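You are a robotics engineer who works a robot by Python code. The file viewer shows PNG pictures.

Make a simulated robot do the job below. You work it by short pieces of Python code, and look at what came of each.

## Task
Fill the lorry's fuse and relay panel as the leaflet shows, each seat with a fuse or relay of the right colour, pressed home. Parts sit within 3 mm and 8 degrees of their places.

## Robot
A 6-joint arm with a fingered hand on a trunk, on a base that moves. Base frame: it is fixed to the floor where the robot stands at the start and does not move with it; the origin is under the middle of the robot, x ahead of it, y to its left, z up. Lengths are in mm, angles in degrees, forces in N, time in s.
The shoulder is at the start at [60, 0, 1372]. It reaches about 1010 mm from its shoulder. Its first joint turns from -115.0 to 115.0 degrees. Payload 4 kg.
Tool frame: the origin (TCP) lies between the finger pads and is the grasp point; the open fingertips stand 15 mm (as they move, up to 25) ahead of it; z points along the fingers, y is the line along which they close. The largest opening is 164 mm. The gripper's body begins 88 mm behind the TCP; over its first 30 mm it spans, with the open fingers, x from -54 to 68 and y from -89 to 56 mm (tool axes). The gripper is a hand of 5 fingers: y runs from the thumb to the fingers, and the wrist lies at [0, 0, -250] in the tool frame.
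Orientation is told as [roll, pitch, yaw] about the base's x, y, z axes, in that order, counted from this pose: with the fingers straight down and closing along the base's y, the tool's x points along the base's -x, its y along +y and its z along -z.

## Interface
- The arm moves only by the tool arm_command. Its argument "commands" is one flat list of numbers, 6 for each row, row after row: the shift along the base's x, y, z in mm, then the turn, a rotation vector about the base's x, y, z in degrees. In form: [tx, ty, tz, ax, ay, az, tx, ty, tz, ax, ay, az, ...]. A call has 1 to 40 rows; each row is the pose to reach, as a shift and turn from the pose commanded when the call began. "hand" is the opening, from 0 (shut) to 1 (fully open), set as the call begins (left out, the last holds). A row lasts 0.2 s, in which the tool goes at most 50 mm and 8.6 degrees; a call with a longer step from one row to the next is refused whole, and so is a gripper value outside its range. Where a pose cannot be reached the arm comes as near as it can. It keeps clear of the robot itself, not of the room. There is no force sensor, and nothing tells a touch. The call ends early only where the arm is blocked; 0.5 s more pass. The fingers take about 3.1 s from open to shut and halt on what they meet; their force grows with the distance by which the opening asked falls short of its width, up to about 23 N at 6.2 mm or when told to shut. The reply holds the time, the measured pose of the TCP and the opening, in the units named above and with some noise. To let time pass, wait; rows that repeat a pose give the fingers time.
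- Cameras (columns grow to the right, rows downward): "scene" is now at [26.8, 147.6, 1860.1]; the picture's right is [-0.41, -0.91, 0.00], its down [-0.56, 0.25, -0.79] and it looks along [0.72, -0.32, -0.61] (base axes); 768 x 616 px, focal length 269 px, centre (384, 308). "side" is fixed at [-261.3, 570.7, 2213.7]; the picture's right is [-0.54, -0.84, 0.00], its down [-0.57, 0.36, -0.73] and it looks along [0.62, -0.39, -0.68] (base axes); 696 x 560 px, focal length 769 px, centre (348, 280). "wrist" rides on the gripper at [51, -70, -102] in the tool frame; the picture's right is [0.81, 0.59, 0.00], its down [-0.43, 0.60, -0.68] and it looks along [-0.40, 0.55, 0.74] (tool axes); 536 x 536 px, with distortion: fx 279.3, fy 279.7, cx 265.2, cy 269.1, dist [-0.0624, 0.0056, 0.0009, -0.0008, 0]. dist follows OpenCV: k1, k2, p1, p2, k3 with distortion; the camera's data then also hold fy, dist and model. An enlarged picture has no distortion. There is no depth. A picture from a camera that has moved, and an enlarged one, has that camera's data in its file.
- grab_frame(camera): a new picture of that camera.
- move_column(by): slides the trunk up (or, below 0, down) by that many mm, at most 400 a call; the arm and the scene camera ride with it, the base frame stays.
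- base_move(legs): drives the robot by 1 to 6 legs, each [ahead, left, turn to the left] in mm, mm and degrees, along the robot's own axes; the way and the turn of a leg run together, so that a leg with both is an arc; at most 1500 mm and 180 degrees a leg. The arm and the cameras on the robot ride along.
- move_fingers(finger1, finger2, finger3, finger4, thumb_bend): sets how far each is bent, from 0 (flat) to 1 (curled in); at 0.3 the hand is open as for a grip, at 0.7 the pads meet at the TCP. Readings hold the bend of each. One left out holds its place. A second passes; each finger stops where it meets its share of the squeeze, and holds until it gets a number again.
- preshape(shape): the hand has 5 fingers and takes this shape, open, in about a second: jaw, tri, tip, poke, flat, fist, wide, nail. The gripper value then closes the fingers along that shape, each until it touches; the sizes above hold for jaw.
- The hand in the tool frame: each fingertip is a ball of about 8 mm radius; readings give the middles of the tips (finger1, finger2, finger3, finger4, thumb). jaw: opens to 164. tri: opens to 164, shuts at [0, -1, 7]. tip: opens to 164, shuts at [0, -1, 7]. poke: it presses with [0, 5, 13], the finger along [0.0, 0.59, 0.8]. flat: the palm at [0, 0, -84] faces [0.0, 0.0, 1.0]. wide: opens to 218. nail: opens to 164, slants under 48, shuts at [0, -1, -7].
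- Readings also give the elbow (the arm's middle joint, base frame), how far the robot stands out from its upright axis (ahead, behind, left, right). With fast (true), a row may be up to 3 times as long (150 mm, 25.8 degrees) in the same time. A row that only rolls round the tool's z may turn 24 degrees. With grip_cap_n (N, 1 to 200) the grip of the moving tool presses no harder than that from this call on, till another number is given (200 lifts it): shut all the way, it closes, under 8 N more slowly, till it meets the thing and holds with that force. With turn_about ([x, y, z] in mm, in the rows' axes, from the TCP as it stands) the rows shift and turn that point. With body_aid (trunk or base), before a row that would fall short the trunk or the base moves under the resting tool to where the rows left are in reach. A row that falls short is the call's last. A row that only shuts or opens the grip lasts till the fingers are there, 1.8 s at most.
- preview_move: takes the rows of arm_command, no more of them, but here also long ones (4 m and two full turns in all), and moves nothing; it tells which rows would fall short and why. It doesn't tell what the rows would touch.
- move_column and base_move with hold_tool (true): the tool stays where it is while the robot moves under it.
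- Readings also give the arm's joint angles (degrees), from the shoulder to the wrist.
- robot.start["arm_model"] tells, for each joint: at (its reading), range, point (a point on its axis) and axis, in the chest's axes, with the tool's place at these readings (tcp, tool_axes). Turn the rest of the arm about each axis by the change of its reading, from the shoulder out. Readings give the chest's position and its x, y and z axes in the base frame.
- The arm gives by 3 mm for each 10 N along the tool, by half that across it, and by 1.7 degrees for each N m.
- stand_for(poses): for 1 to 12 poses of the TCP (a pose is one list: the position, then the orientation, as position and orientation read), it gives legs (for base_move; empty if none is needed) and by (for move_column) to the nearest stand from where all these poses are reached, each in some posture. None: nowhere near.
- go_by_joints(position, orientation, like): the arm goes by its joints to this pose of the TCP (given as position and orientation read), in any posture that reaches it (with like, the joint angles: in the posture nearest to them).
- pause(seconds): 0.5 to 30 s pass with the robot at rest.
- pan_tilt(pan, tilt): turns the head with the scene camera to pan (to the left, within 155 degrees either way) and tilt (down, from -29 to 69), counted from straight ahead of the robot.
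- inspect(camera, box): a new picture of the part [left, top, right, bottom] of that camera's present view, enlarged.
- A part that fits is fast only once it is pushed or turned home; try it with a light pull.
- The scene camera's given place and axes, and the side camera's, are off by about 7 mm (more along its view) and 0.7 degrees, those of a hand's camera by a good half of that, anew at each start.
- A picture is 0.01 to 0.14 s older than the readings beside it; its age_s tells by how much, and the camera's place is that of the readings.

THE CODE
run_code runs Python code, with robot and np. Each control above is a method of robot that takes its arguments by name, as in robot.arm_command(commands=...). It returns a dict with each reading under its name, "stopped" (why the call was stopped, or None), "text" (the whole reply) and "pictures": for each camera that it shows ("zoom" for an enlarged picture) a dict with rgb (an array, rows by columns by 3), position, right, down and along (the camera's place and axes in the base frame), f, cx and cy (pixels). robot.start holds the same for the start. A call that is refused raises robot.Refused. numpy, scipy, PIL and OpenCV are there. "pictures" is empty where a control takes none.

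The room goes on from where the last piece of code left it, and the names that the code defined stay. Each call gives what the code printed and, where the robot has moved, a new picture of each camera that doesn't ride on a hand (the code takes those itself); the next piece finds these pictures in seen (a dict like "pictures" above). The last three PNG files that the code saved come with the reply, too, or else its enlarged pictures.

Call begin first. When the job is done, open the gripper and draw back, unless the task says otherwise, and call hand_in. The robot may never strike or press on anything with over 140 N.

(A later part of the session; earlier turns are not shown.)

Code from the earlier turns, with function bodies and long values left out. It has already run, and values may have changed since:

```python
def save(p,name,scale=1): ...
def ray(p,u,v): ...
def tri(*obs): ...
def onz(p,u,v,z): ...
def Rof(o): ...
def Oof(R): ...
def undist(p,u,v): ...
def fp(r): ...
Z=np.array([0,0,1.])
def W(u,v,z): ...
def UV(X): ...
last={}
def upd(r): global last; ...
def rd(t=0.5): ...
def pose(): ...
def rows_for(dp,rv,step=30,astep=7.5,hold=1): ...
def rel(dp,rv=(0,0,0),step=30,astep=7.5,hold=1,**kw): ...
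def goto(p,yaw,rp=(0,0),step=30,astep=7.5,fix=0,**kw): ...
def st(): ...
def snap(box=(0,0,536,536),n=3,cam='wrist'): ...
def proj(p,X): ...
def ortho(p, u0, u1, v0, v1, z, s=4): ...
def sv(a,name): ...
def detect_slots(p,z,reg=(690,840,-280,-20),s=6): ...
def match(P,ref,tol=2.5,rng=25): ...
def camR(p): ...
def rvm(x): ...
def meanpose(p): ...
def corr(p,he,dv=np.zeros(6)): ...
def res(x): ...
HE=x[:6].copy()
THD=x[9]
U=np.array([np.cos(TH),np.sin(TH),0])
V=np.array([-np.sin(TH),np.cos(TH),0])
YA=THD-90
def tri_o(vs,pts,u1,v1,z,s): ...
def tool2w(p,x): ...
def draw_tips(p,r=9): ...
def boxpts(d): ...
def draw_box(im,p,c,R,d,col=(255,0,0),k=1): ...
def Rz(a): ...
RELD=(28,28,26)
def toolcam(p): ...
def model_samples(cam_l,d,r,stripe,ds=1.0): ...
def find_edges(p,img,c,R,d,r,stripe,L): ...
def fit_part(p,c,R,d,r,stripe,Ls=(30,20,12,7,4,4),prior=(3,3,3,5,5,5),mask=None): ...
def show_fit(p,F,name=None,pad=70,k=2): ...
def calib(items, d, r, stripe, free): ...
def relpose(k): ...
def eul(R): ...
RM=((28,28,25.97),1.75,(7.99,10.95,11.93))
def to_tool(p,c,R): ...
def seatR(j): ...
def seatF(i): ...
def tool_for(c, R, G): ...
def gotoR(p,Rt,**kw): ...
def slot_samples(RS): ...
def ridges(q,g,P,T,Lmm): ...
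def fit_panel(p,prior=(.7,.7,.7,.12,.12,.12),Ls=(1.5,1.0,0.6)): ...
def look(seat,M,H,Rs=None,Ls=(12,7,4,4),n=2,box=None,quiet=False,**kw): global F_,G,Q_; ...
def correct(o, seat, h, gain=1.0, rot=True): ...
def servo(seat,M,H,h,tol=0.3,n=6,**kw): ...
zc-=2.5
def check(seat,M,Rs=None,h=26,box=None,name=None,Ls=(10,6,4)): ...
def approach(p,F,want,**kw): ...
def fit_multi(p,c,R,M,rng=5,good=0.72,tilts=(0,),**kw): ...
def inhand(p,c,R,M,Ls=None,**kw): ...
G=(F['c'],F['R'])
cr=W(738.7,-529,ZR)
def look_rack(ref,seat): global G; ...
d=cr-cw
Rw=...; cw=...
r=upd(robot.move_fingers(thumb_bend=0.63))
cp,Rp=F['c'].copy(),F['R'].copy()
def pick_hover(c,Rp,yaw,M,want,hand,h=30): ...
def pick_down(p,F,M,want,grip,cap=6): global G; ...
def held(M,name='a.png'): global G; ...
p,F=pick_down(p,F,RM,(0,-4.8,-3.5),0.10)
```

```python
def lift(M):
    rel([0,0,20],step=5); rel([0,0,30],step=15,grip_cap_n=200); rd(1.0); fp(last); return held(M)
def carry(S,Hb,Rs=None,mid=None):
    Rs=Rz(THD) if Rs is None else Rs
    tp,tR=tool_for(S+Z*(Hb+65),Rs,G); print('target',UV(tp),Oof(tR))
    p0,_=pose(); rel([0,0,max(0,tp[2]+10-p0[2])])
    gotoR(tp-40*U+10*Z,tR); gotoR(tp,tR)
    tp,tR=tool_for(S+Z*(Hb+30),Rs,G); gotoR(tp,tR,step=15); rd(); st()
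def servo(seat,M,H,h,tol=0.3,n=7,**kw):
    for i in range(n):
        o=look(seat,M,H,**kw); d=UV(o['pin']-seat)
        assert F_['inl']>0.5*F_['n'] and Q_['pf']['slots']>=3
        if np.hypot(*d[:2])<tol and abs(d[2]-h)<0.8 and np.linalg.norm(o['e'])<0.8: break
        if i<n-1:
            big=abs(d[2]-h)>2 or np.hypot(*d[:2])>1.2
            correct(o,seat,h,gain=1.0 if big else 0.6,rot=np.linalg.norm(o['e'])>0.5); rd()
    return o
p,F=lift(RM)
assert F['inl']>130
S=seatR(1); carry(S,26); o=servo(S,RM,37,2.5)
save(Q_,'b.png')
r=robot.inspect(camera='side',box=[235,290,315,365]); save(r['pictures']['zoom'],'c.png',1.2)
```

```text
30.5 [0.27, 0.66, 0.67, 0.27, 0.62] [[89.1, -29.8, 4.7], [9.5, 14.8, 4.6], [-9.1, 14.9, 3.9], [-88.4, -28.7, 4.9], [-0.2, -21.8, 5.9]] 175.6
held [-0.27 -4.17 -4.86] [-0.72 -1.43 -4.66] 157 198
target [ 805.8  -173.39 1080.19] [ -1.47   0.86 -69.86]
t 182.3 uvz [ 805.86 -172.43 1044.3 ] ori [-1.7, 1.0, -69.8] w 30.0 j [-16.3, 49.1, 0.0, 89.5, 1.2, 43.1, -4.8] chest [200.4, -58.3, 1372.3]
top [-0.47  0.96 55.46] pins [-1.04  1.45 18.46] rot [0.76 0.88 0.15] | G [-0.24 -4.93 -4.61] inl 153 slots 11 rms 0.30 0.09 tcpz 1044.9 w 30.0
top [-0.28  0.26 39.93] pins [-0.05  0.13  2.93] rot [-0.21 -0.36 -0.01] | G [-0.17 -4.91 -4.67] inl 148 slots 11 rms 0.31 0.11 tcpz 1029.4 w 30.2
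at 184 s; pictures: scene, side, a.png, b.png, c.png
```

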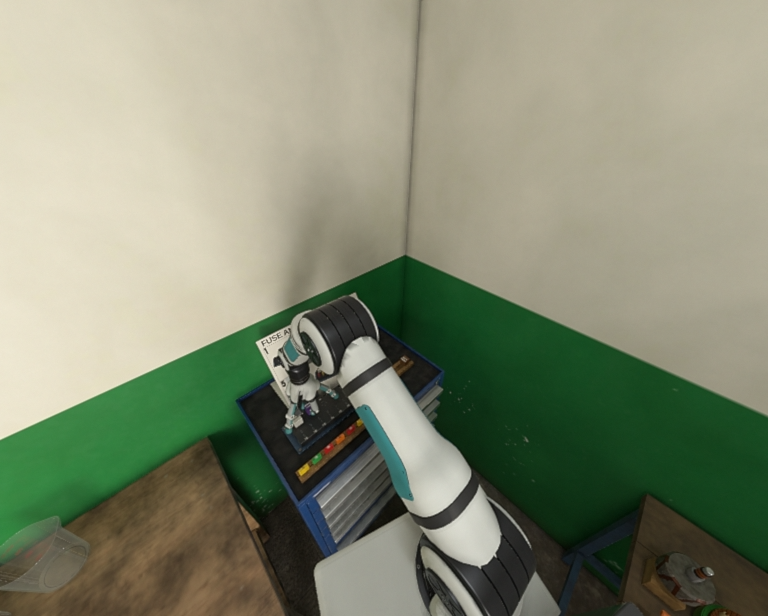

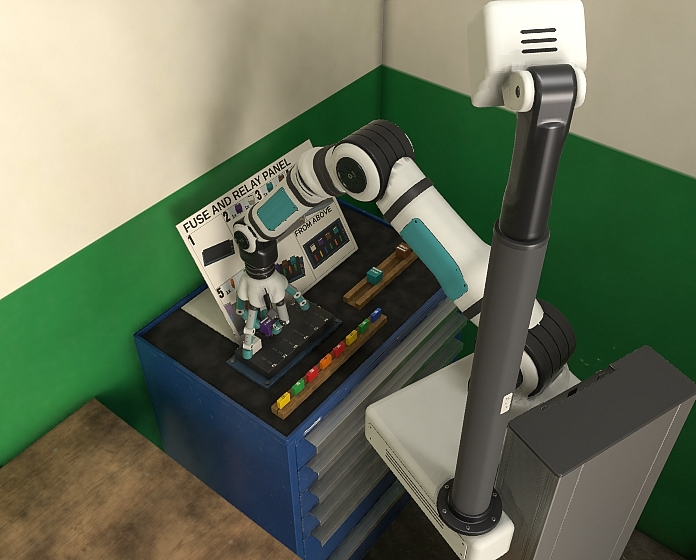

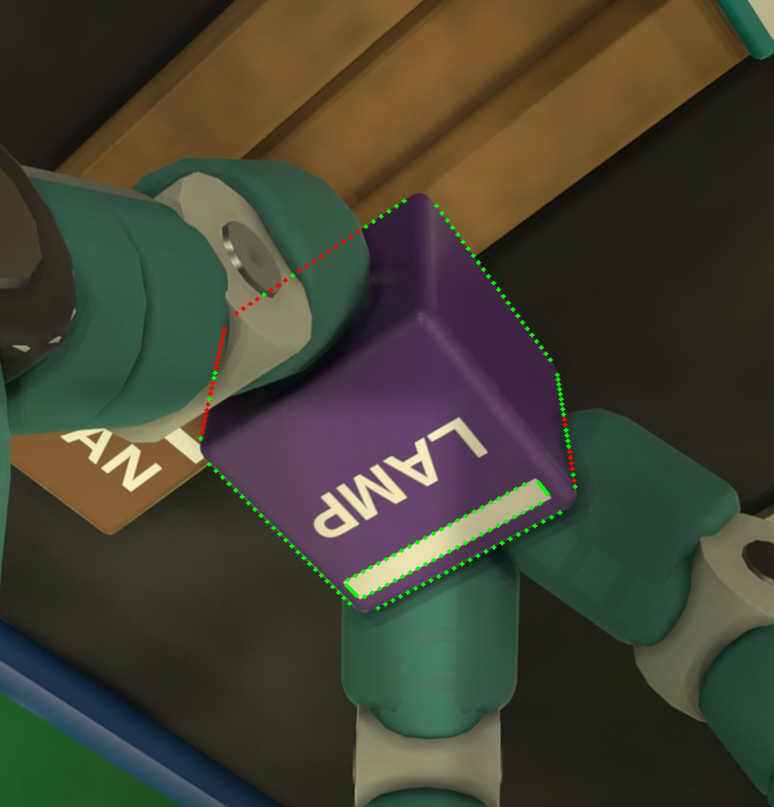

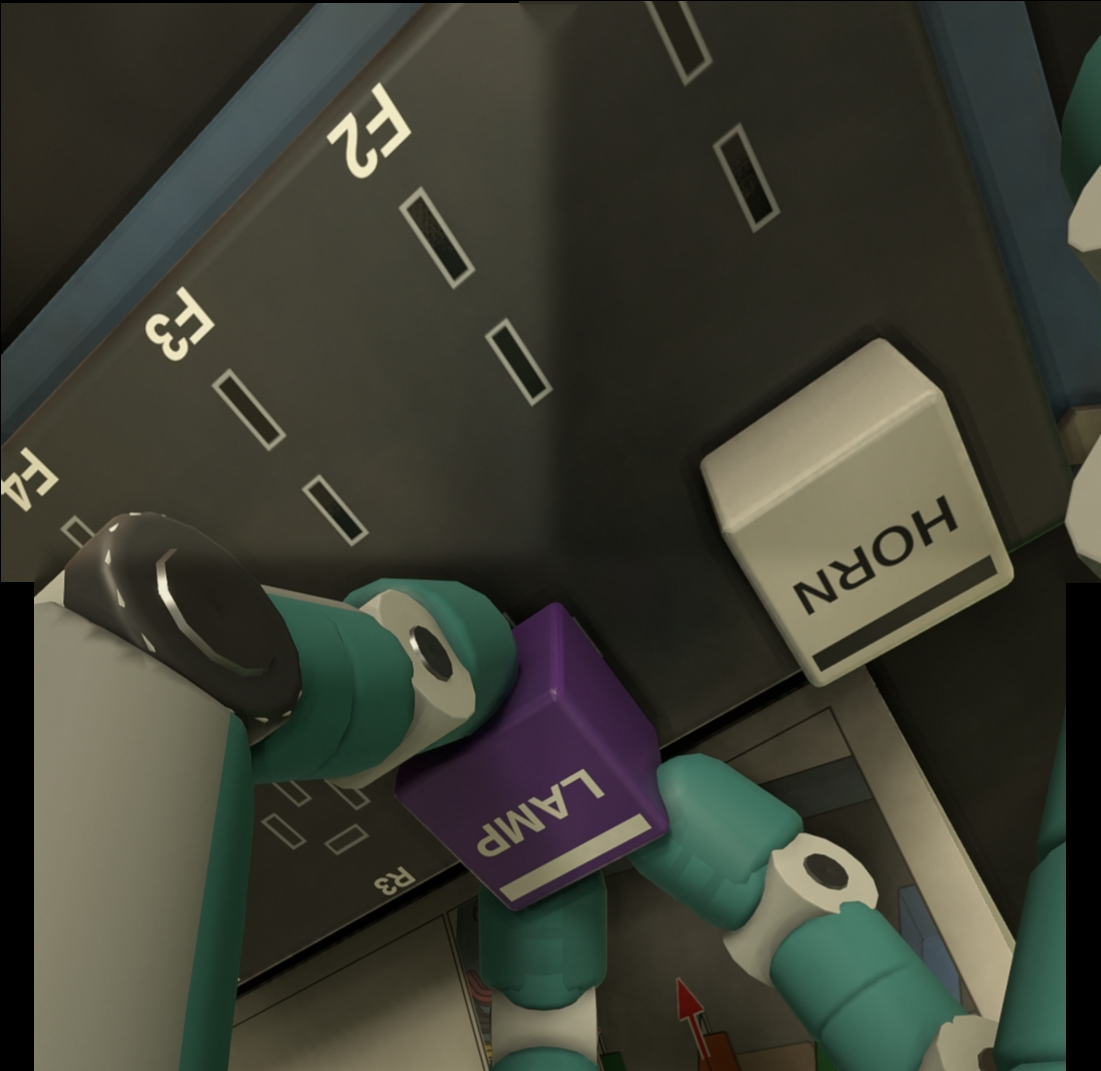

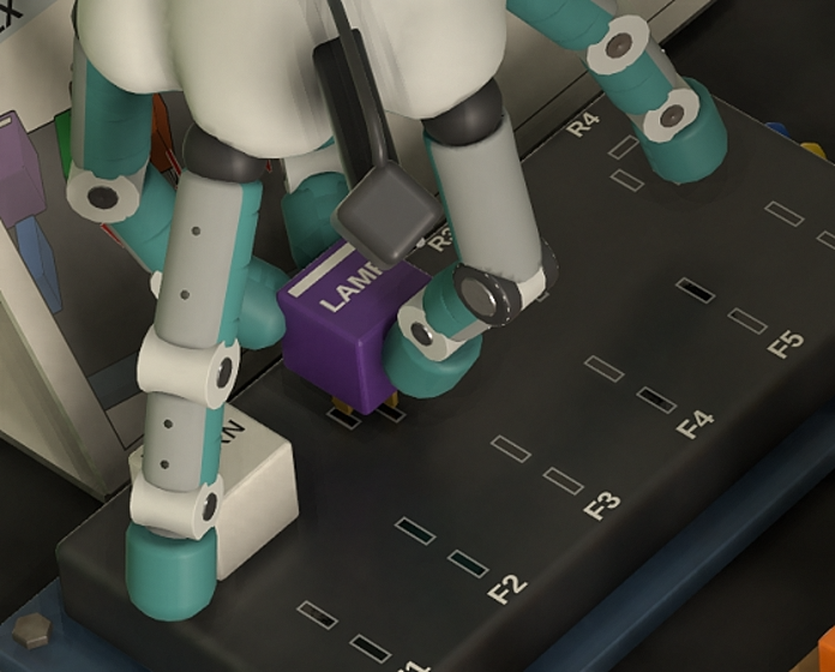

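```python
def press(o,S,M,H,Hb,n=14,step=2.5,Rs=None,maxgive=9.5,zc0=None):
    global zc
    zc=o['q']['tt'][2] if zc0 is None else zc0; g0=G[0].copy()
    for i in range(n):
        d=UV(o['pin']-S); lat=-0.4*(d[0]*U+d[1]*V) if d[2]>-1 else np.zeros(3)
        rel(lat-step*Z,hold=2); zc-=step; rd(); o=look(S,M,H,Rs=Rs); give=o['q']['tt'][2]-zc; top=UV(o['c']-S)[2]; print('     give %.1f'%give)
        if top<Hb+0.45 and F_['inl']>0.55*F_['n']: print('home'); break
        if np.linalg.norm(G[0]-g0)>3 or np.linalg.norm(o['e'])>3.5 or give>maxgive or last['stopped'] or (top>H-1.2 and give>2.5): print('halt'); break
    return o
def release(o,S,M,Hb,hand,Rs=None):
    rel(Z*(o['q']['tt'][2]-zc),step=4,hold=2)
    upd(robot.arm_command(commands=[0,0,0,0,0,0]*4,hand=hand)); rd(1); fp(last)
    check(S,M,Rs=Rs,h=Hb,name='a.png')
    rel(Z*30,step=10); rel(-30*U+Z*60); st()
o=press(o,S,RM,37,26)
r=robot.inspect(camera='side',box=[235,290,315,365]); save(r['pictures']['zoom'],'c.png',1.2)
```

```text
top [-0.24  0.85 36.74] pins [-0.02  0.75 -0.26] rot [-0.14 -0.34  0.03] | G [-0.19 -4.9  -4.67] inl 154 slots 11 rms 0.27 0.13 tcpz 1026.2 w 30.2
     give -0.7
top [ 0.29  0.68 35.28] pins [-0.34  0.22 -1.71] rot [-0.71  0.98  0.05] | G [-0.12 -4.47 -4.94] inl 152 slots 10 rms 0.27 0.12 tcpz 1024.4 w 31.4
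     give 0.1
top [ 0.34  0.23 34.12] pins [-0.41  0.11 -2.87] rot [-0.19  1.17  0.02] | G [-0.15 -4.38 -5.23] inl 154 slots 10 rms 0.28 0.71 tcpz 1023.0 w 31.5
     give 1.1
top [ 0.71  0.31 32.67] pins [-0.36  0.22 -4.32] rot [-0.13  1.65  0.33] | G [-0.16 -4.08 -5.27] inl 153 slots 10 rms 0.29 0.12 tcpz 1021.5 w 31.5
     give 2.1
top [ 0.7   0.18 31.94] pins [-0.41  0.23 -5.05] rot [0.08 1.73 0.36] | G [-0.1  -4.12 -5.68] inl 151 slots 10 rms 0.24 0.12 tcpz 1020.4 w 32.2
     give 3.5
top [ 0.93  0.62 31.28] pins [-0.42  0.22 -5.69] rot [-0.61  2.1   0.32] | G [ 0.   -4.23 -5.96] inl 154 slots 10 rms 0.26 0.12 tcpz 1019.4 w 32.3
     give 5.1
top [ 0.87  0.5  30.45] pins [-0.4   0.23 -6.53] rot [-0.42  1.96  0.33] | G [-0.01 -4.28 -6.26] inl 150 slots 10 rms 0.24 0.12 tcpz 1018.3 w 33.1
     give 6.4
top [ 0.63  0.29 26.8 ] pins [ -0.48   0.18 -10.18] rot [-0.17  1.72  0.34] | G [-0.08 -4.36 -6.12] inl 151 slots 10 rms 0.25 0.12 tcpz 1014.8 w 33.2
     give 5.4
top [-0.02  0.34 26.52] pins [ -0.41   0.19 -10.48] rot [-0.23  0.61  0.07] | G [-0.28 -4.28 -6.99] inl 155 slots 10 rms 0.26 0.13 tcpz 1013.6 w 32.2
     give 6.8
top [-0.31  0.33 26.43] pins [ -0.36   0.21 -10.57] rot [-0.19  0.06  0.06] | G [-0.36 -3.99 -7.91] inl 155 slots 10 rms 0.25 0.12 tcpz 1012.6 w 32.2
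     give 8.3
home
at 196 s; pictures: scene, side, c.png
```

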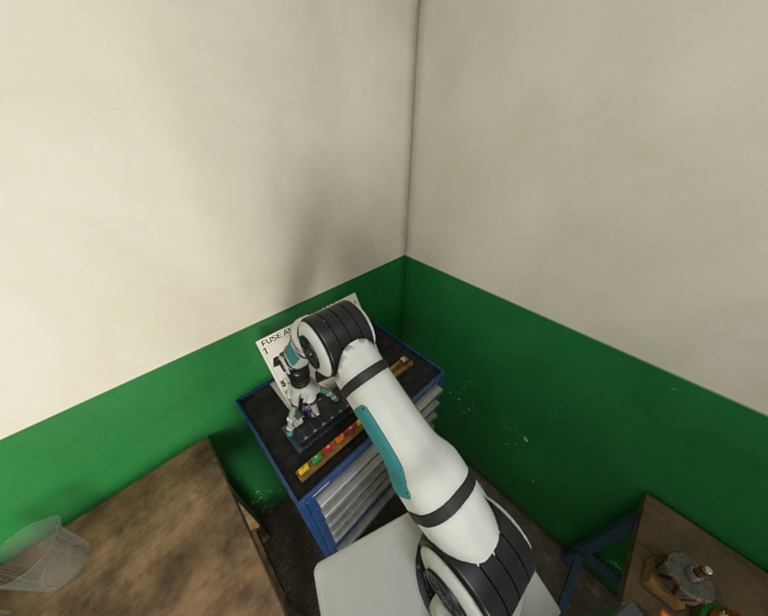

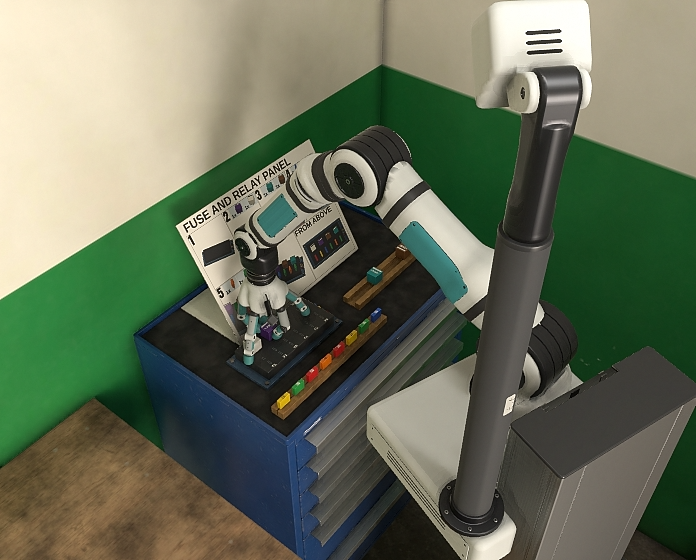

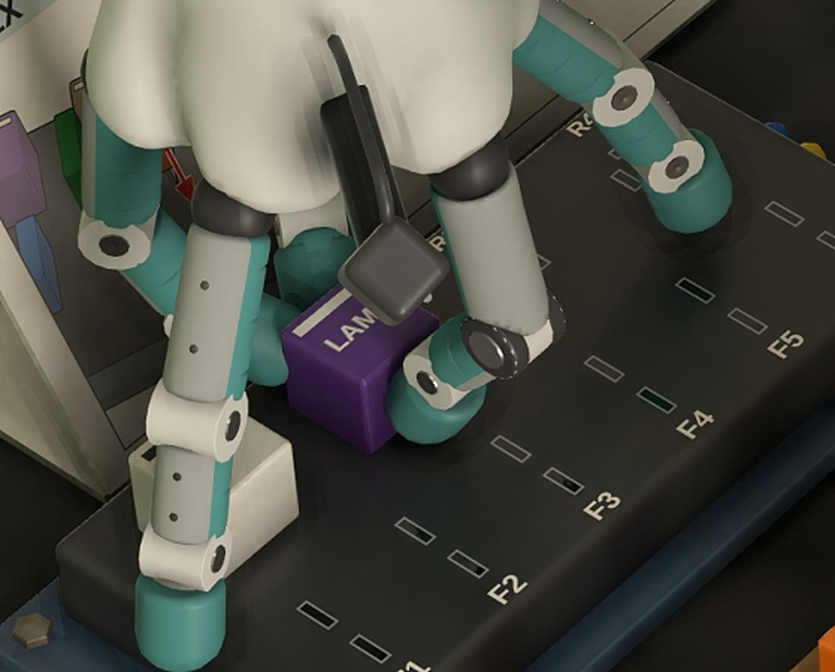

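```python
release(o,S,RM,26,0.28)
goto(W(725,-400,1110),YA+20)
goto(W(735,-560,1100),THD)
cb,Rb=relpose('brown')
p,F=pick_hover(cb,Rb,THD,RM,(0,-4.5,-3.5),0.33)
sv(draw_box(draw_tips(p,8),p,F['c'],F['R'],RELD),'b.png')
r=robot.inspect(camera='side',box=[345,190,455,300]); save(r['pictures']['zoom'],'c.png',1.2)
```

```text
46.8 [0.0, 0.59, 0.59, 0.0, 0.58] [[111.1, -36.5, -11.0], [18.2, 25.1, 6.9], [-17.8, 24.9, 6.0], [-112.7, -37.1, -11.2], [-0.2, -30.4, 6.3]] 200.3
check top [-0.23  0.33 26.57] [-0.28  0.21 -0.02] inl 173 198 slots 9
t 202.6 uvz [ 776.48 -172.29 1103.  ] ori [-0.7, -0.2, -70.1] w 46.8 j [-16.6, 38.5, 0.0, 98.5, -0.1, 43.6, -3.2] chest [201.9, -57.7, 1371.3]
t 210.0 uvz [ 739.82 -583.09 1029.7 ] ori [0.2, 0.4, 20.0] w 55.4 j [20.8, 63.1, 0.0, 64.3, 0.0, 52.8, -130.7] chest [200.4, -59.6, 1372.6]
part [ 738.37 -587.25 1004.06] [-0.17 -0.22 89.94] 156 198 tool [ 0.86 -4.85 26.34]
at 210 s; pictures: scene, side, a.png, b.png, c.png
```

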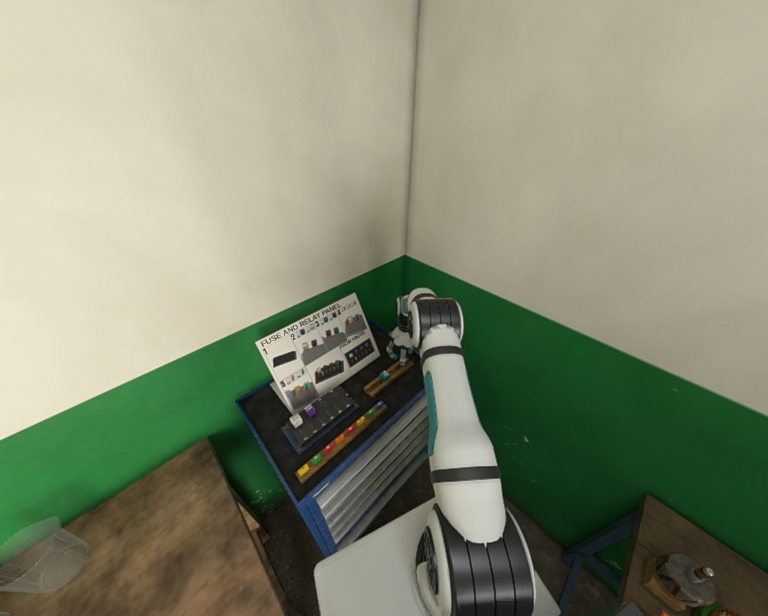

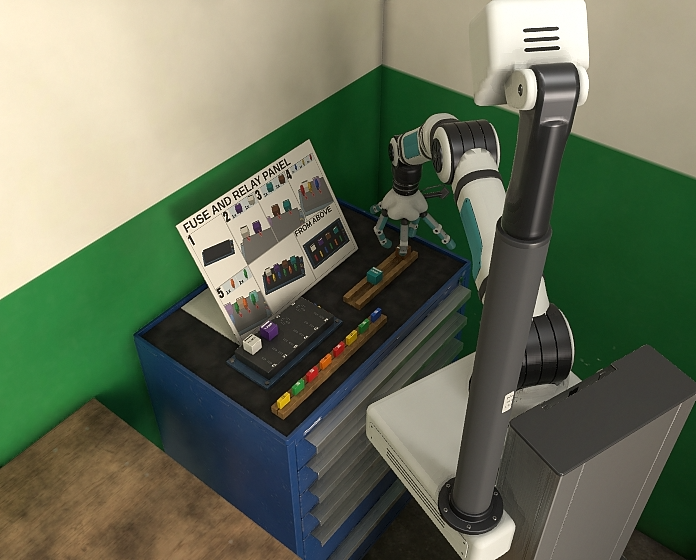

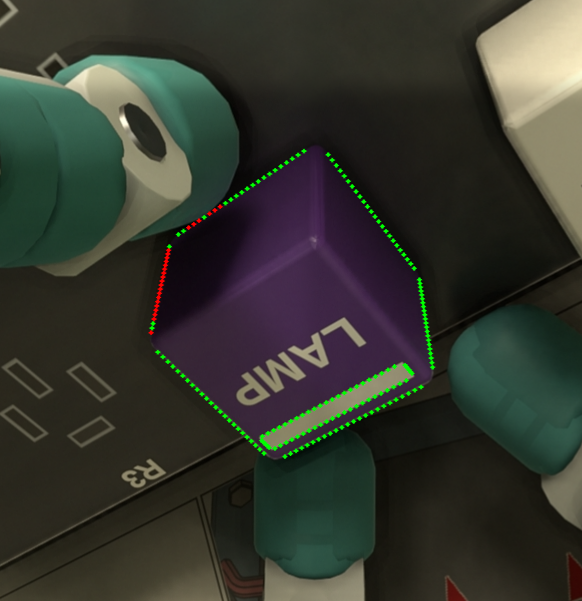

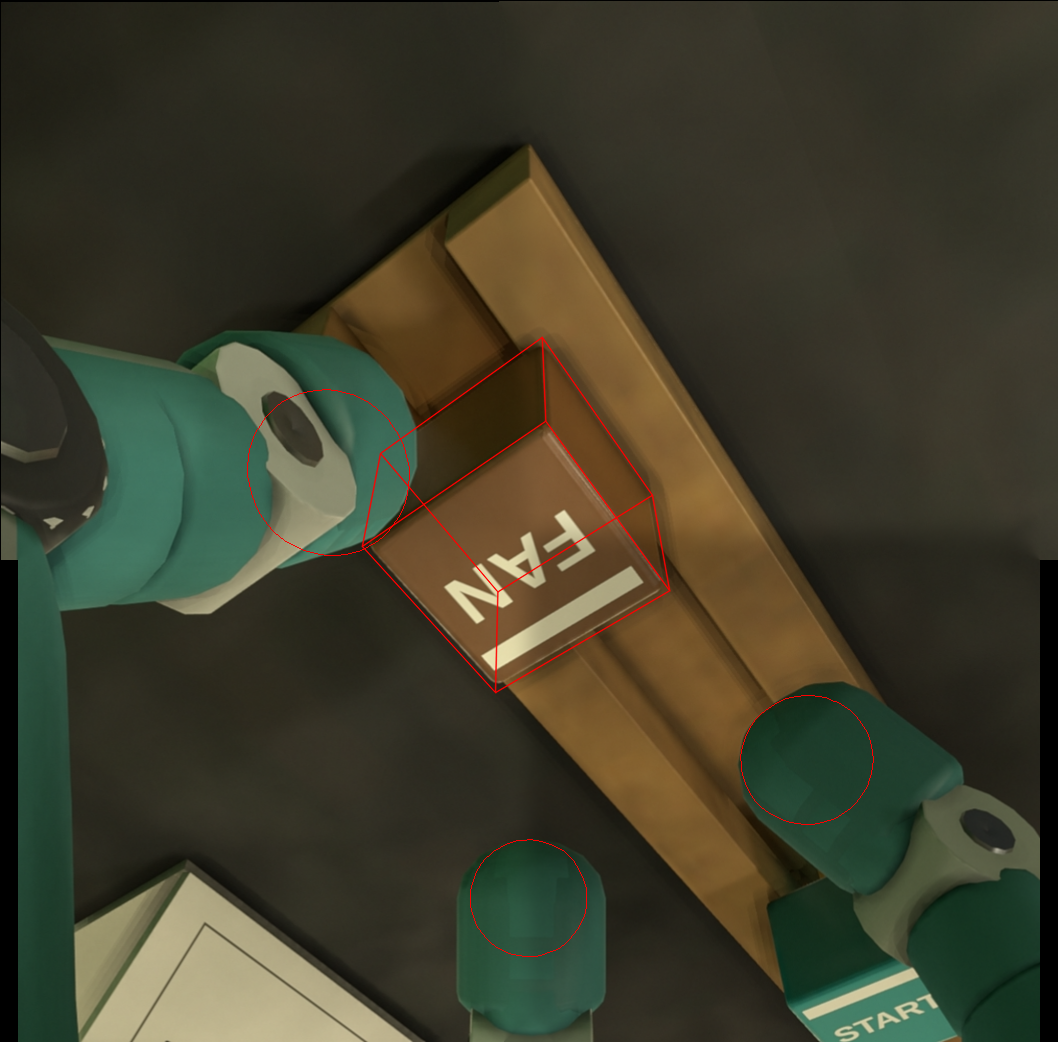

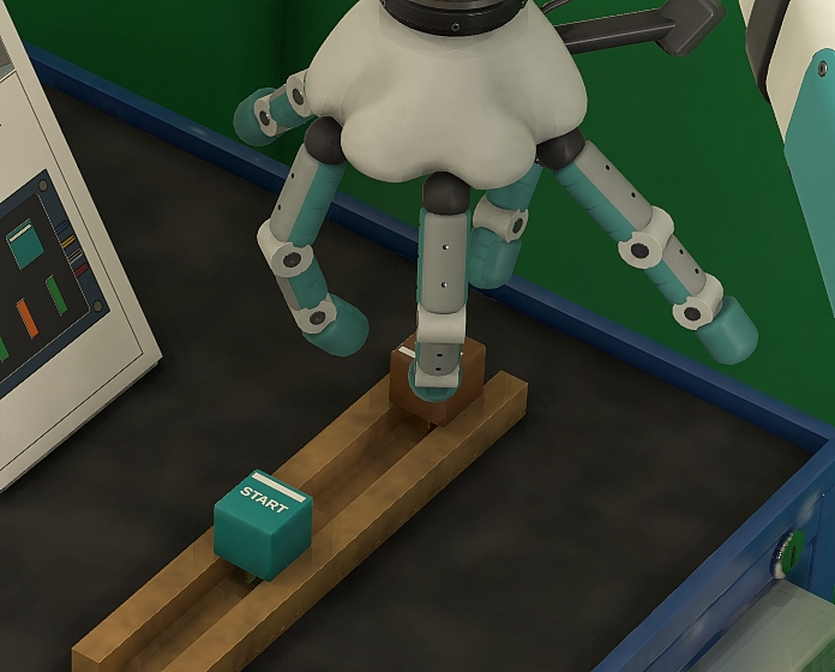

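```python
p,F=pick_down(p,F,RM,(0,-4.5,-3.5),0.10)
rel([0,0,3],hold=4,grip_cap_n=200); rd(1); fp(last); p,F=held(RM)
upd(robot.move_fingers(finger1=0.0,finger4=0.0)); fp(last); rd(2); fp(last); p,F=held(RM,'b.png')
```

```text
before [ 0.41 -4.93 -3.11] 176
55.4 [0.0, 0.57, 0.57, 0.0, 0.57] [[111.1, -36.5, -11.0], [20.7, 28.9, 7.4], [-21.2, 28.0, 6.1], [-113.3, -35.7, -10.8], [-0.6, -34.8, 5.5]] 212.3
27.0 [0.27, 0.63, 0.63, 0.26, 0.63] [[88.5, -29.0, 4.9], [12.6, 18.0, 6.5], [-12.7, 18.1, 6.4], [-89.4, -29.3, 5.0], [-0.2, -22.1, 7.2]] 215.5
held [ 0.35 -2.71 -3.26] [-0.62 -0.46 91.01] 148 198
26.3 [0.27, 0.64, 0.64, 0.26, 0.63] [[88.5, -29.0, 4.9], [11.2, 17.4, 6.7], [-12.4, 17.0, 6.4], [-89.4, -29.3, 5.0], [0.4, -20.8, 5.4]] 217.8
held [-0.01 -2.82 -3.46] [-0.05 -1.3  90.67] 151 198
95.2 [0.1, 0.64, 0.64, 0.09, 0.63] [[108.2, -35.7, -7.4], [12.2, 15.6, 5.6], [-12.4, 17.0, 6.4], [-108.8, -35.7, -9.0], [0.4, -20.8, 5.4]] 218.7
95.2 [0.1, 0.64, 0.64, 0.09, 0.63] [[108.9, -35.2, -9.0], [12.2, 15.6, 5.6], [-12.4, 17.0, 6.4], [-109.9, -35.6, -10.0], [0.4, -20.8, 5.4]] 220.7
held [ 0.06 -3.05 -3.5 ] [-0.11 -1.69 90.9 ] 151 198
at 221 s; pictures: scene, side, a.png, b.png
```

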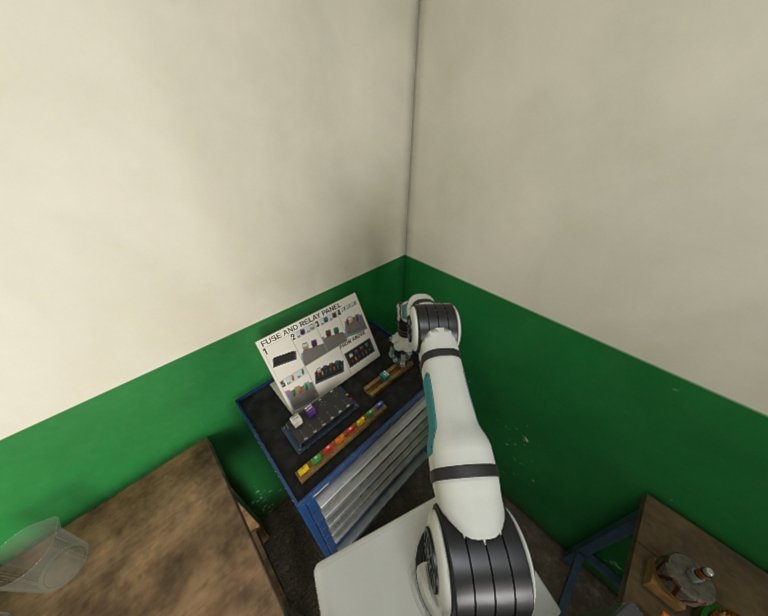

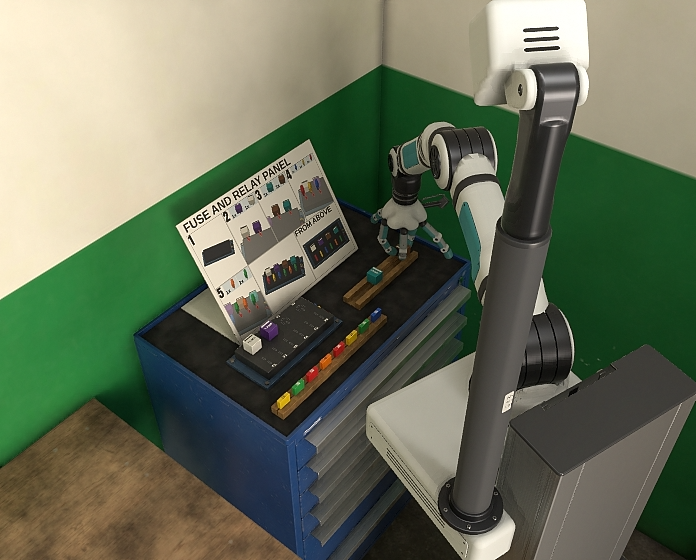

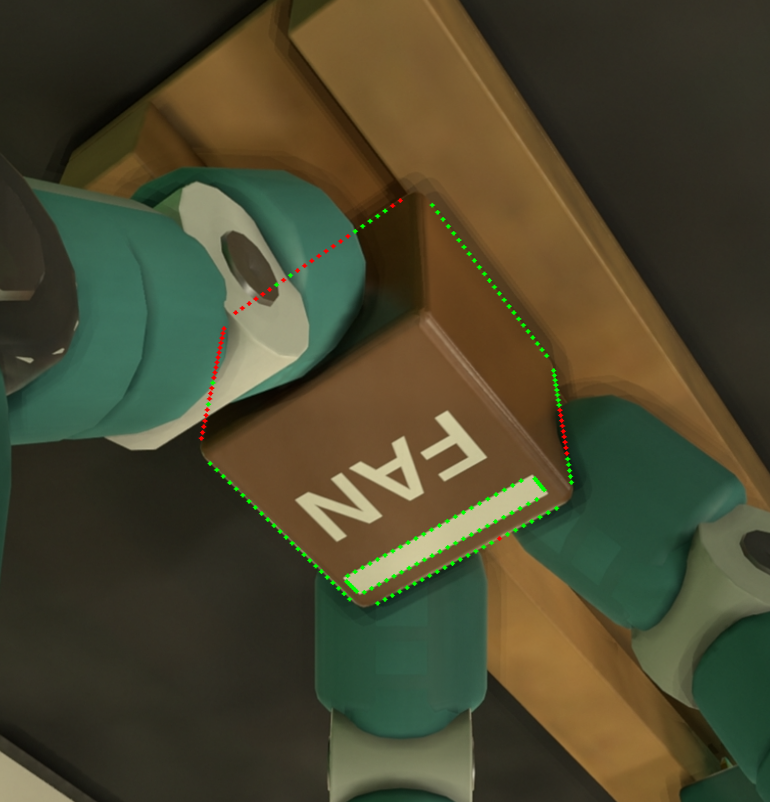

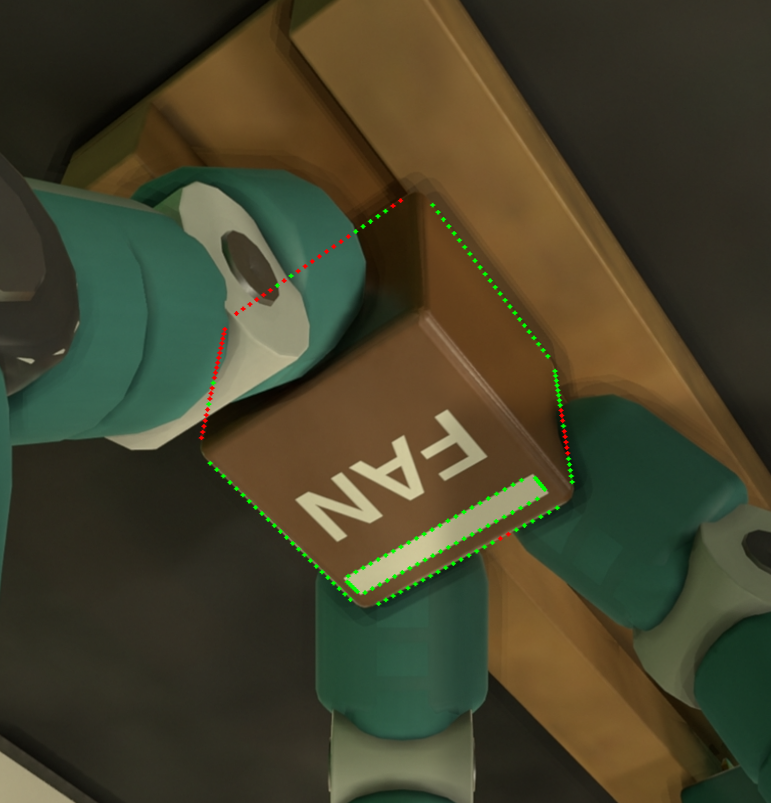

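```python
p,F=lift(RM); assert F['inl']>130
rel([0,0,35]); goto(W(735,-480,1095),YA)
S=seatR(2); carry(S,26); o=servo(S,RM,37,2.5); fp(last)
save(Q_,'b.png')
r=robot.inspect(camera='side',box=[250,275,340,360]); save(r['pictures']['zoom'],'c.png',1.2)
```

```text
95.2 [0.1, 0.64, 0.64, 0.09, 0.63] [[108.9, -35.2, -9.0], [12.0, 16.2, 6.2], [-12.4, 17.0, 6.4], [-109.9, -35.6, -10.0], [0.4, -20.8, 5.4]] 223.7
held [ 0.15 -3.1  -3.62] [-0.31 -1.34 90.6 ] 158 198
target [ 804.78 -225.89 1081.46] [ -1.17   0.65 -70.6 ]
t 233.2 uvz [ 805.35 -224.42 1046.2 ] ori [-1.1, 0.7, -70.4] w 95.2 j [-11.3, 49.0, 0.0, 89.0, 0.8, 43.0, -8.8] chest [201.1, -58.5, 1371.2]
top [ 0.82  1.09 57.27] pins [ 0.99  1.18 20.27] rot [ 0.14 -0.27  0.42] | G [ 0.19 -3.27 -3.81] inl 147 slots 11 rms 0.27 0.12 tcpz 1047.5 w 95.2
top [-0.01 -0.34 40.75] pins [ 0.14 -0.31  3.75] rot [ 0.06 -0.24 -0.2 ] | G [ 0.26 -3.35 -3.92] inl 145 slots 12 rms 0.26 0.12 tcpz 1030.9 w 95.2
top [ 0.11 -0.53 39.25] pins [ 0.23 -0.49  2.25] rot [ 0.06 -0.19 -0.15] | G [ 0.23 -3.31 -3.87] inl 146 slots 11 rms 0.27 0.12 tcpz 1029.5 w 95.2
top [ 0.12 -0.53 39.27] pins [ 0.25 -0.5   2.27] rot [ 0.05 -0.19 -0.15] | G [ 0.23 -3.31 -3.87] inl 145 slots 11 rms 0.26 0.15 tcpz 1029.5 w 95.2
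top [ 0.08  0.07 39.08] pins [0.2  0.1  2.08] rot [ 0.06 -0.18 -0.18] | G [ 0.25 -3.32 -3.89] inl 152 slots 11 rms 0.25 0.12 tcpz 1029.3 w 95.1
95.1 [0.1, 0.64, 0.64, 0.09, 0.63] [[108.9, -35.2, -9.0], [12.0, 16.2, 6.2], [-12.4, 17.0, 6.4], [-109.9, -35.6, -10.0], [0.4, -20.8, 5.4]] 238.3
at 238 s; pictures: scene, side, a.png, b.png, c.png
```

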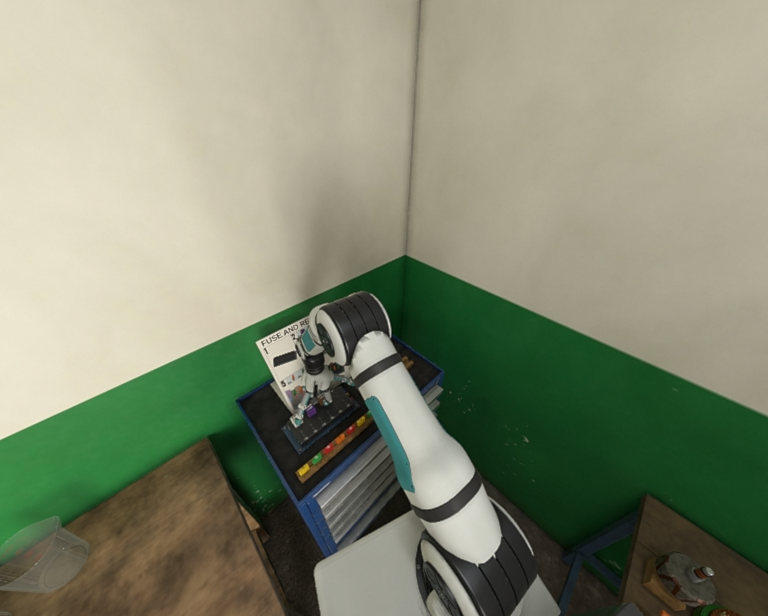

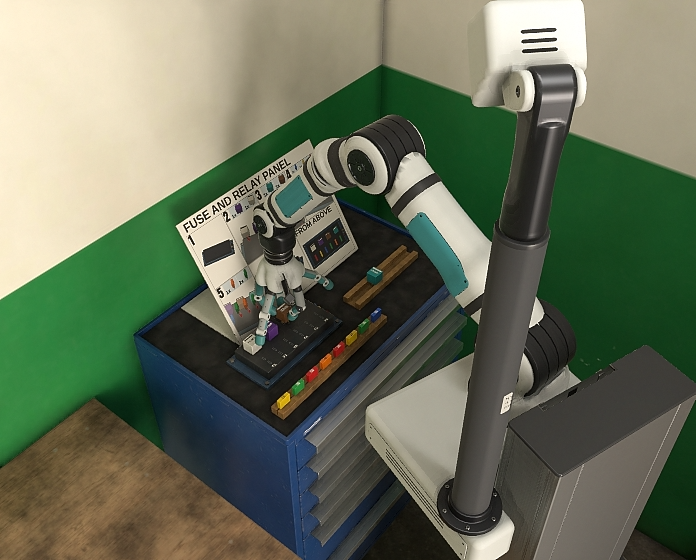

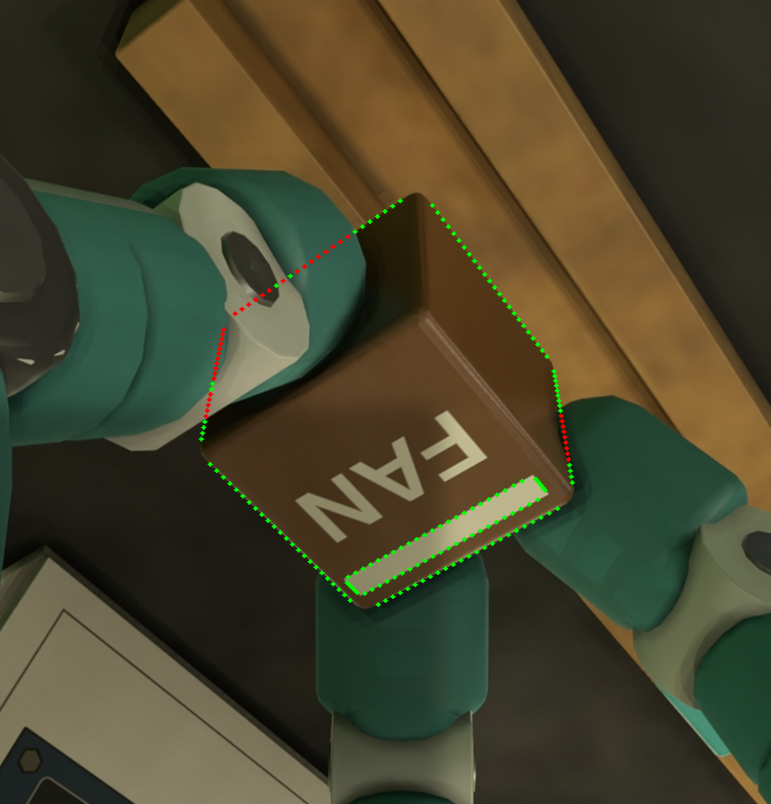

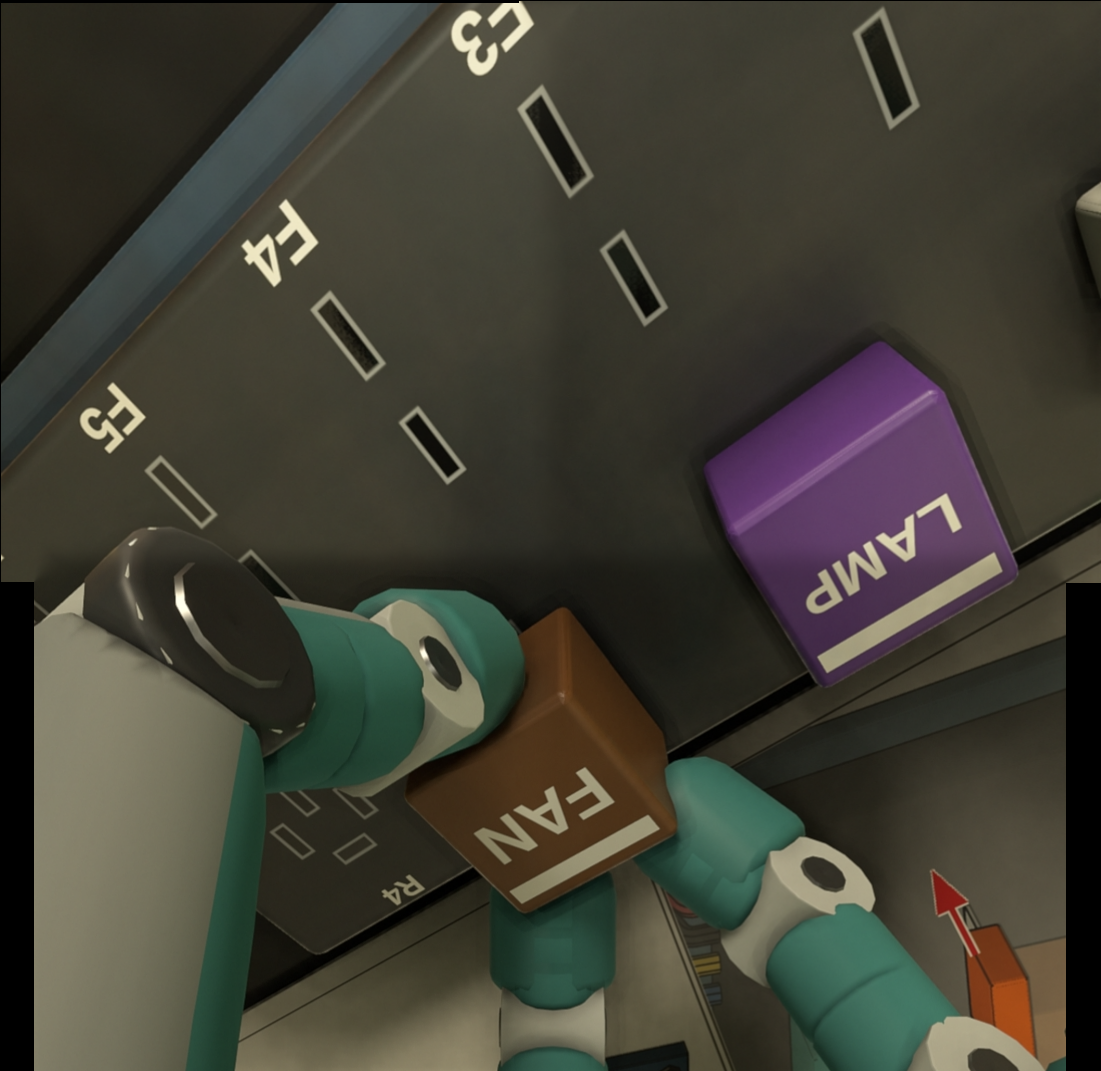

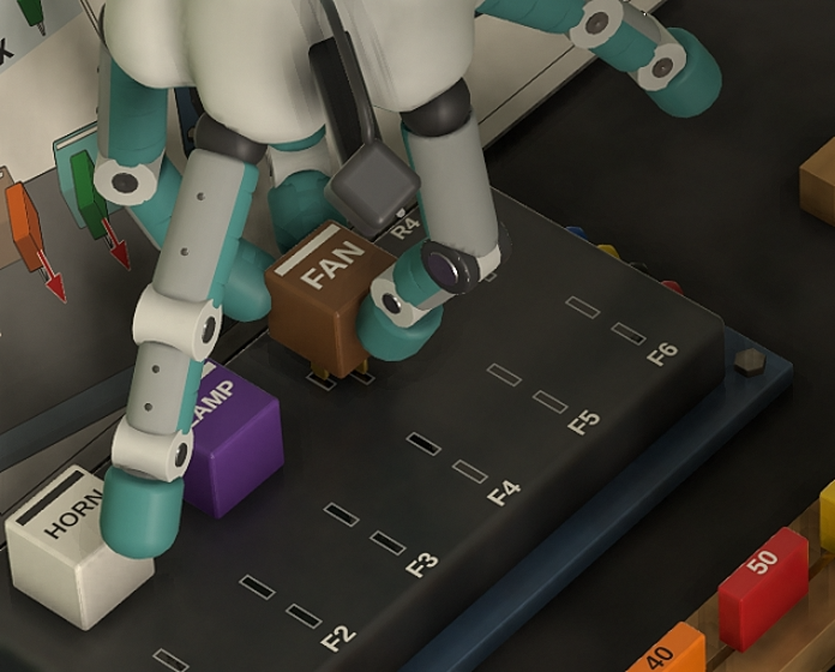

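```python
o=press(o,S,RM,37,26.1); fp(last)
r=robot.inspect(camera='side',box=[240,275,340,365]); save(r['pictures']['zoom'],'c.png',1.2)
```

```text
top [ 0.32  0.29 36.87] pins [ 0.26  0.55 -0.13] rot [ 0.4  0.1 -0.1] | G [ 0.21 -3.36 -3.98] inl 153 slots 11 rms 0.25 0.12 tcpz 1027.0 w 95.1
     give 0.2
top [-0.04 -0.44 35.21] pins [-0.36  0.21 -1.79] rot [ 1.01  0.5  -0.07] | G [ 0.13 -3.32 -3.99] inl 152 slots 10 rms 0.23 0.12 tcpz 1025.3 w 95.1
     give 1.0
top [ 0.12 -0.04 33.91] pins [-0.32  0.22 -3.09] rot [ 0.41  0.7  -0.1 ] | G [ 0.2  -3.33 -4.23] inl 152 slots 10 rms 0.23 0.14 tcpz 1023.7 w 95.1
     give 2.0
top [ 0.25 -0.16 32.38] pins [-0.38  0.23 -4.61] rot [ 0.61  0.98 -0.08] | G [ 0.18 -3.36 -4.43] inl 151 slots 10 rms 0.23 0.12 tcpz 1022.0 w 95.1
     give 2.7
top [ 0.39 -0.25 31.62] pins [-0.35  0.22 -5.37] rot [ 0.73  1.15 -0.07] | G [ 0.15 -3.38 -4.6 ] inl 151 slots 10 rms 0.22 0.12 tcpz 1021.1 w 95.1
     give 4.3
top [ 0.21  0.21 31.08] pins [-0.35  0.22 -5.91] rot [ 0.03  0.87 -0.11] | G [ 0.23 -3.41 -4.75] inl 154 slots 10 rms 0.28 0.12 tcpz 1020.4 w 95.1
     give 6.1
top [ 0.03  0.43 27.93] pins [-0.28  0.18 -9.07] rot [-0.39  0.48 -0.06] | G [ 0.25 -3.5  -4.68] inl 151 slots 10 rms 0.25 0.15 tcpz 1017.3 w 95.1
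     give 5.5
top [-0.17  0.26 26.48] pins [ -0.3    0.17 -10.52] rot [-0.14  0.21 -0.04] | G [ 0.29 -3.83 -4.93] inl 152 slots 10 rms 0.24 0.14 tcpz 1015.6 w 95.1
     give 6.4
home
95.1 [0.1, 0.65, 0.65, 0.09, 0.63] [[108.0, -36.4, -8.6], [12.0, 16.2, 6.2], [-11.4, 15.7, 3.8], [-109.9, -35.6, -10.0], [0.5, -22.6, 7.2]] 247.9
at 248 s; pictures: scene, side, c.png
```

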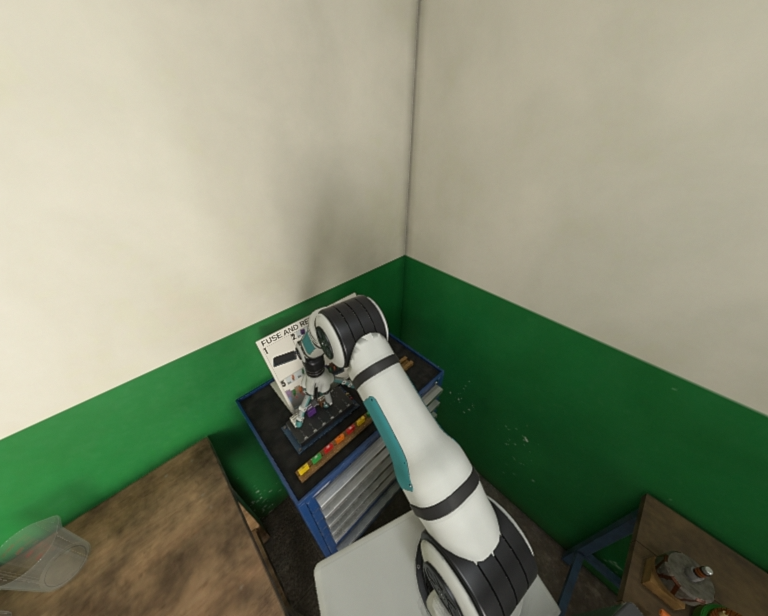

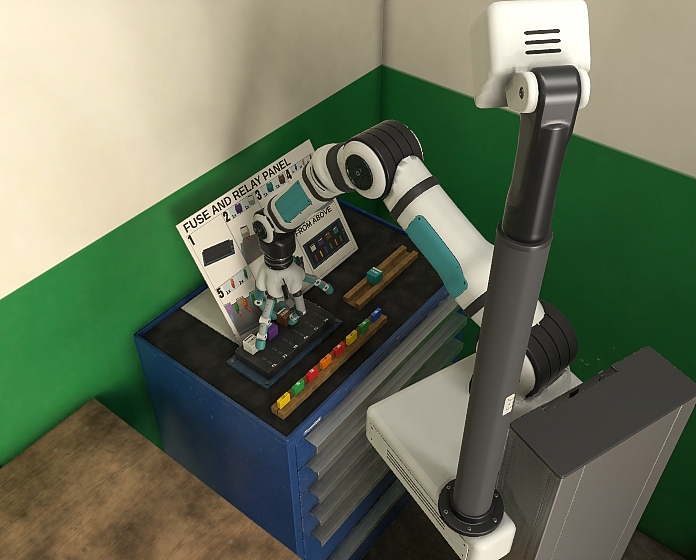

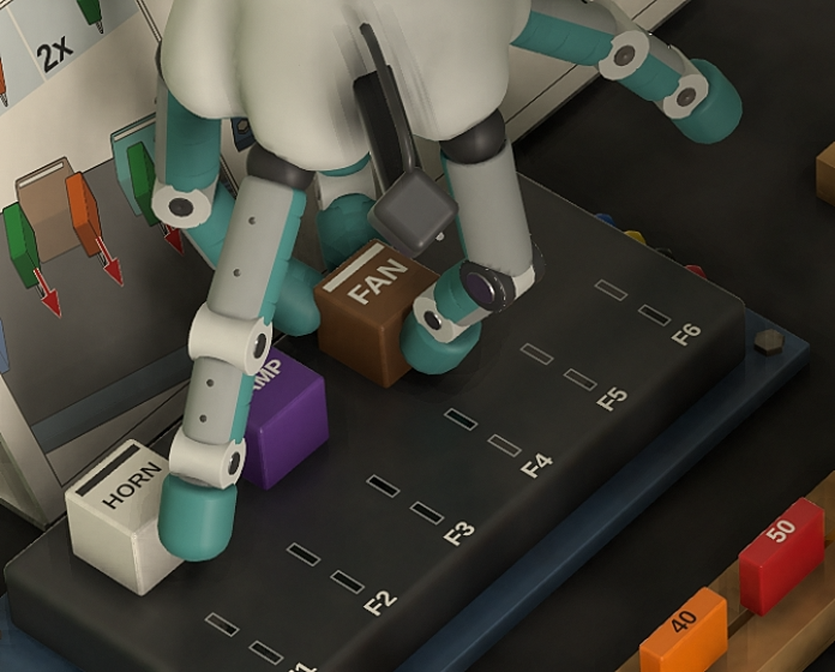

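```python
rel(-1.5*Z,hold=2); zc-=1.5; rd(); o=look(S,RM,37)
release(o,S,RM,26,0.28)
goto(W(725,-440,1100),YA-90)
ct,Rt_=relpose('teal')
p,F=pick_hover(ct,Rt_,YA-90,RM,(0,-4,-3.5),0.33); fp(last)
sv(draw_box(draw_tips(p,8),p,F['c'],F['R'],RELD),'b.png')
r=robot.inspect(camera='side',box=[315,200,435,310]); save(r['pictures']['zoom'],'c.png',1.2)
```

```text
top [-0.31  0.27 26.45] pins [ -0.29   0.17 -10.55] rot [-0.14 -0.03 -0.02] | G [ 0.34 -4.05 -5.2 ] inl 151 slots 10 rms 0.25 0.14 tcpz 1015.3 w 95.1
46.4 [0.0, 0.59, 0.59, 0.0, 0.59] [[112.5, -36.0, -10.4], [18.0, 24.3, 6.2], [-19.0, 24.7, 6.1], [-113.0, -37.3, -11.1], [-0.2, -30.9, 6.2]] 253.2
check top [-0.31  0.3  26.45] [-0.23  0.02 -0.05] inl 177 198 slots 9
t 255.6 uvz [ 776.22 -225.96 1106.1 ] ori [-1.2, 0.6, -70.9] w 46.4 j [-10.8, 39.1, 0.0, 96.8, 0.7, 45.2, -8.7] chest [200.4, -58.3, 1371.6]
t 261.5 uvz [ 738.34 -473.64 1030.5 ] ori [-0.1, 0.0, -160.2] w 54.1 j [13.2, 53.4, 0.0, 83.6, 0.2, 42.9, 56.9] chest [200.8, -60.0, 1371.9]
part [ 738.29 -470.81 1004.59] [ -0.32  -0.22 -90.11] 172 198 tool [-0.12 -3.76 26.36]
54.1 [0.0, 0.57, 0.57, 0.0, 0.57] [[113.4, -36.7, -10.5], [20.4, 27.4, 7.3], [-21.1, 27.7, 5.8], [-113.0, -37.3, -11.1], [0.1, -35.3, 5.7]] 261.5
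at 262 s; pictures: scene, side, a.png, b.png, c.png
```

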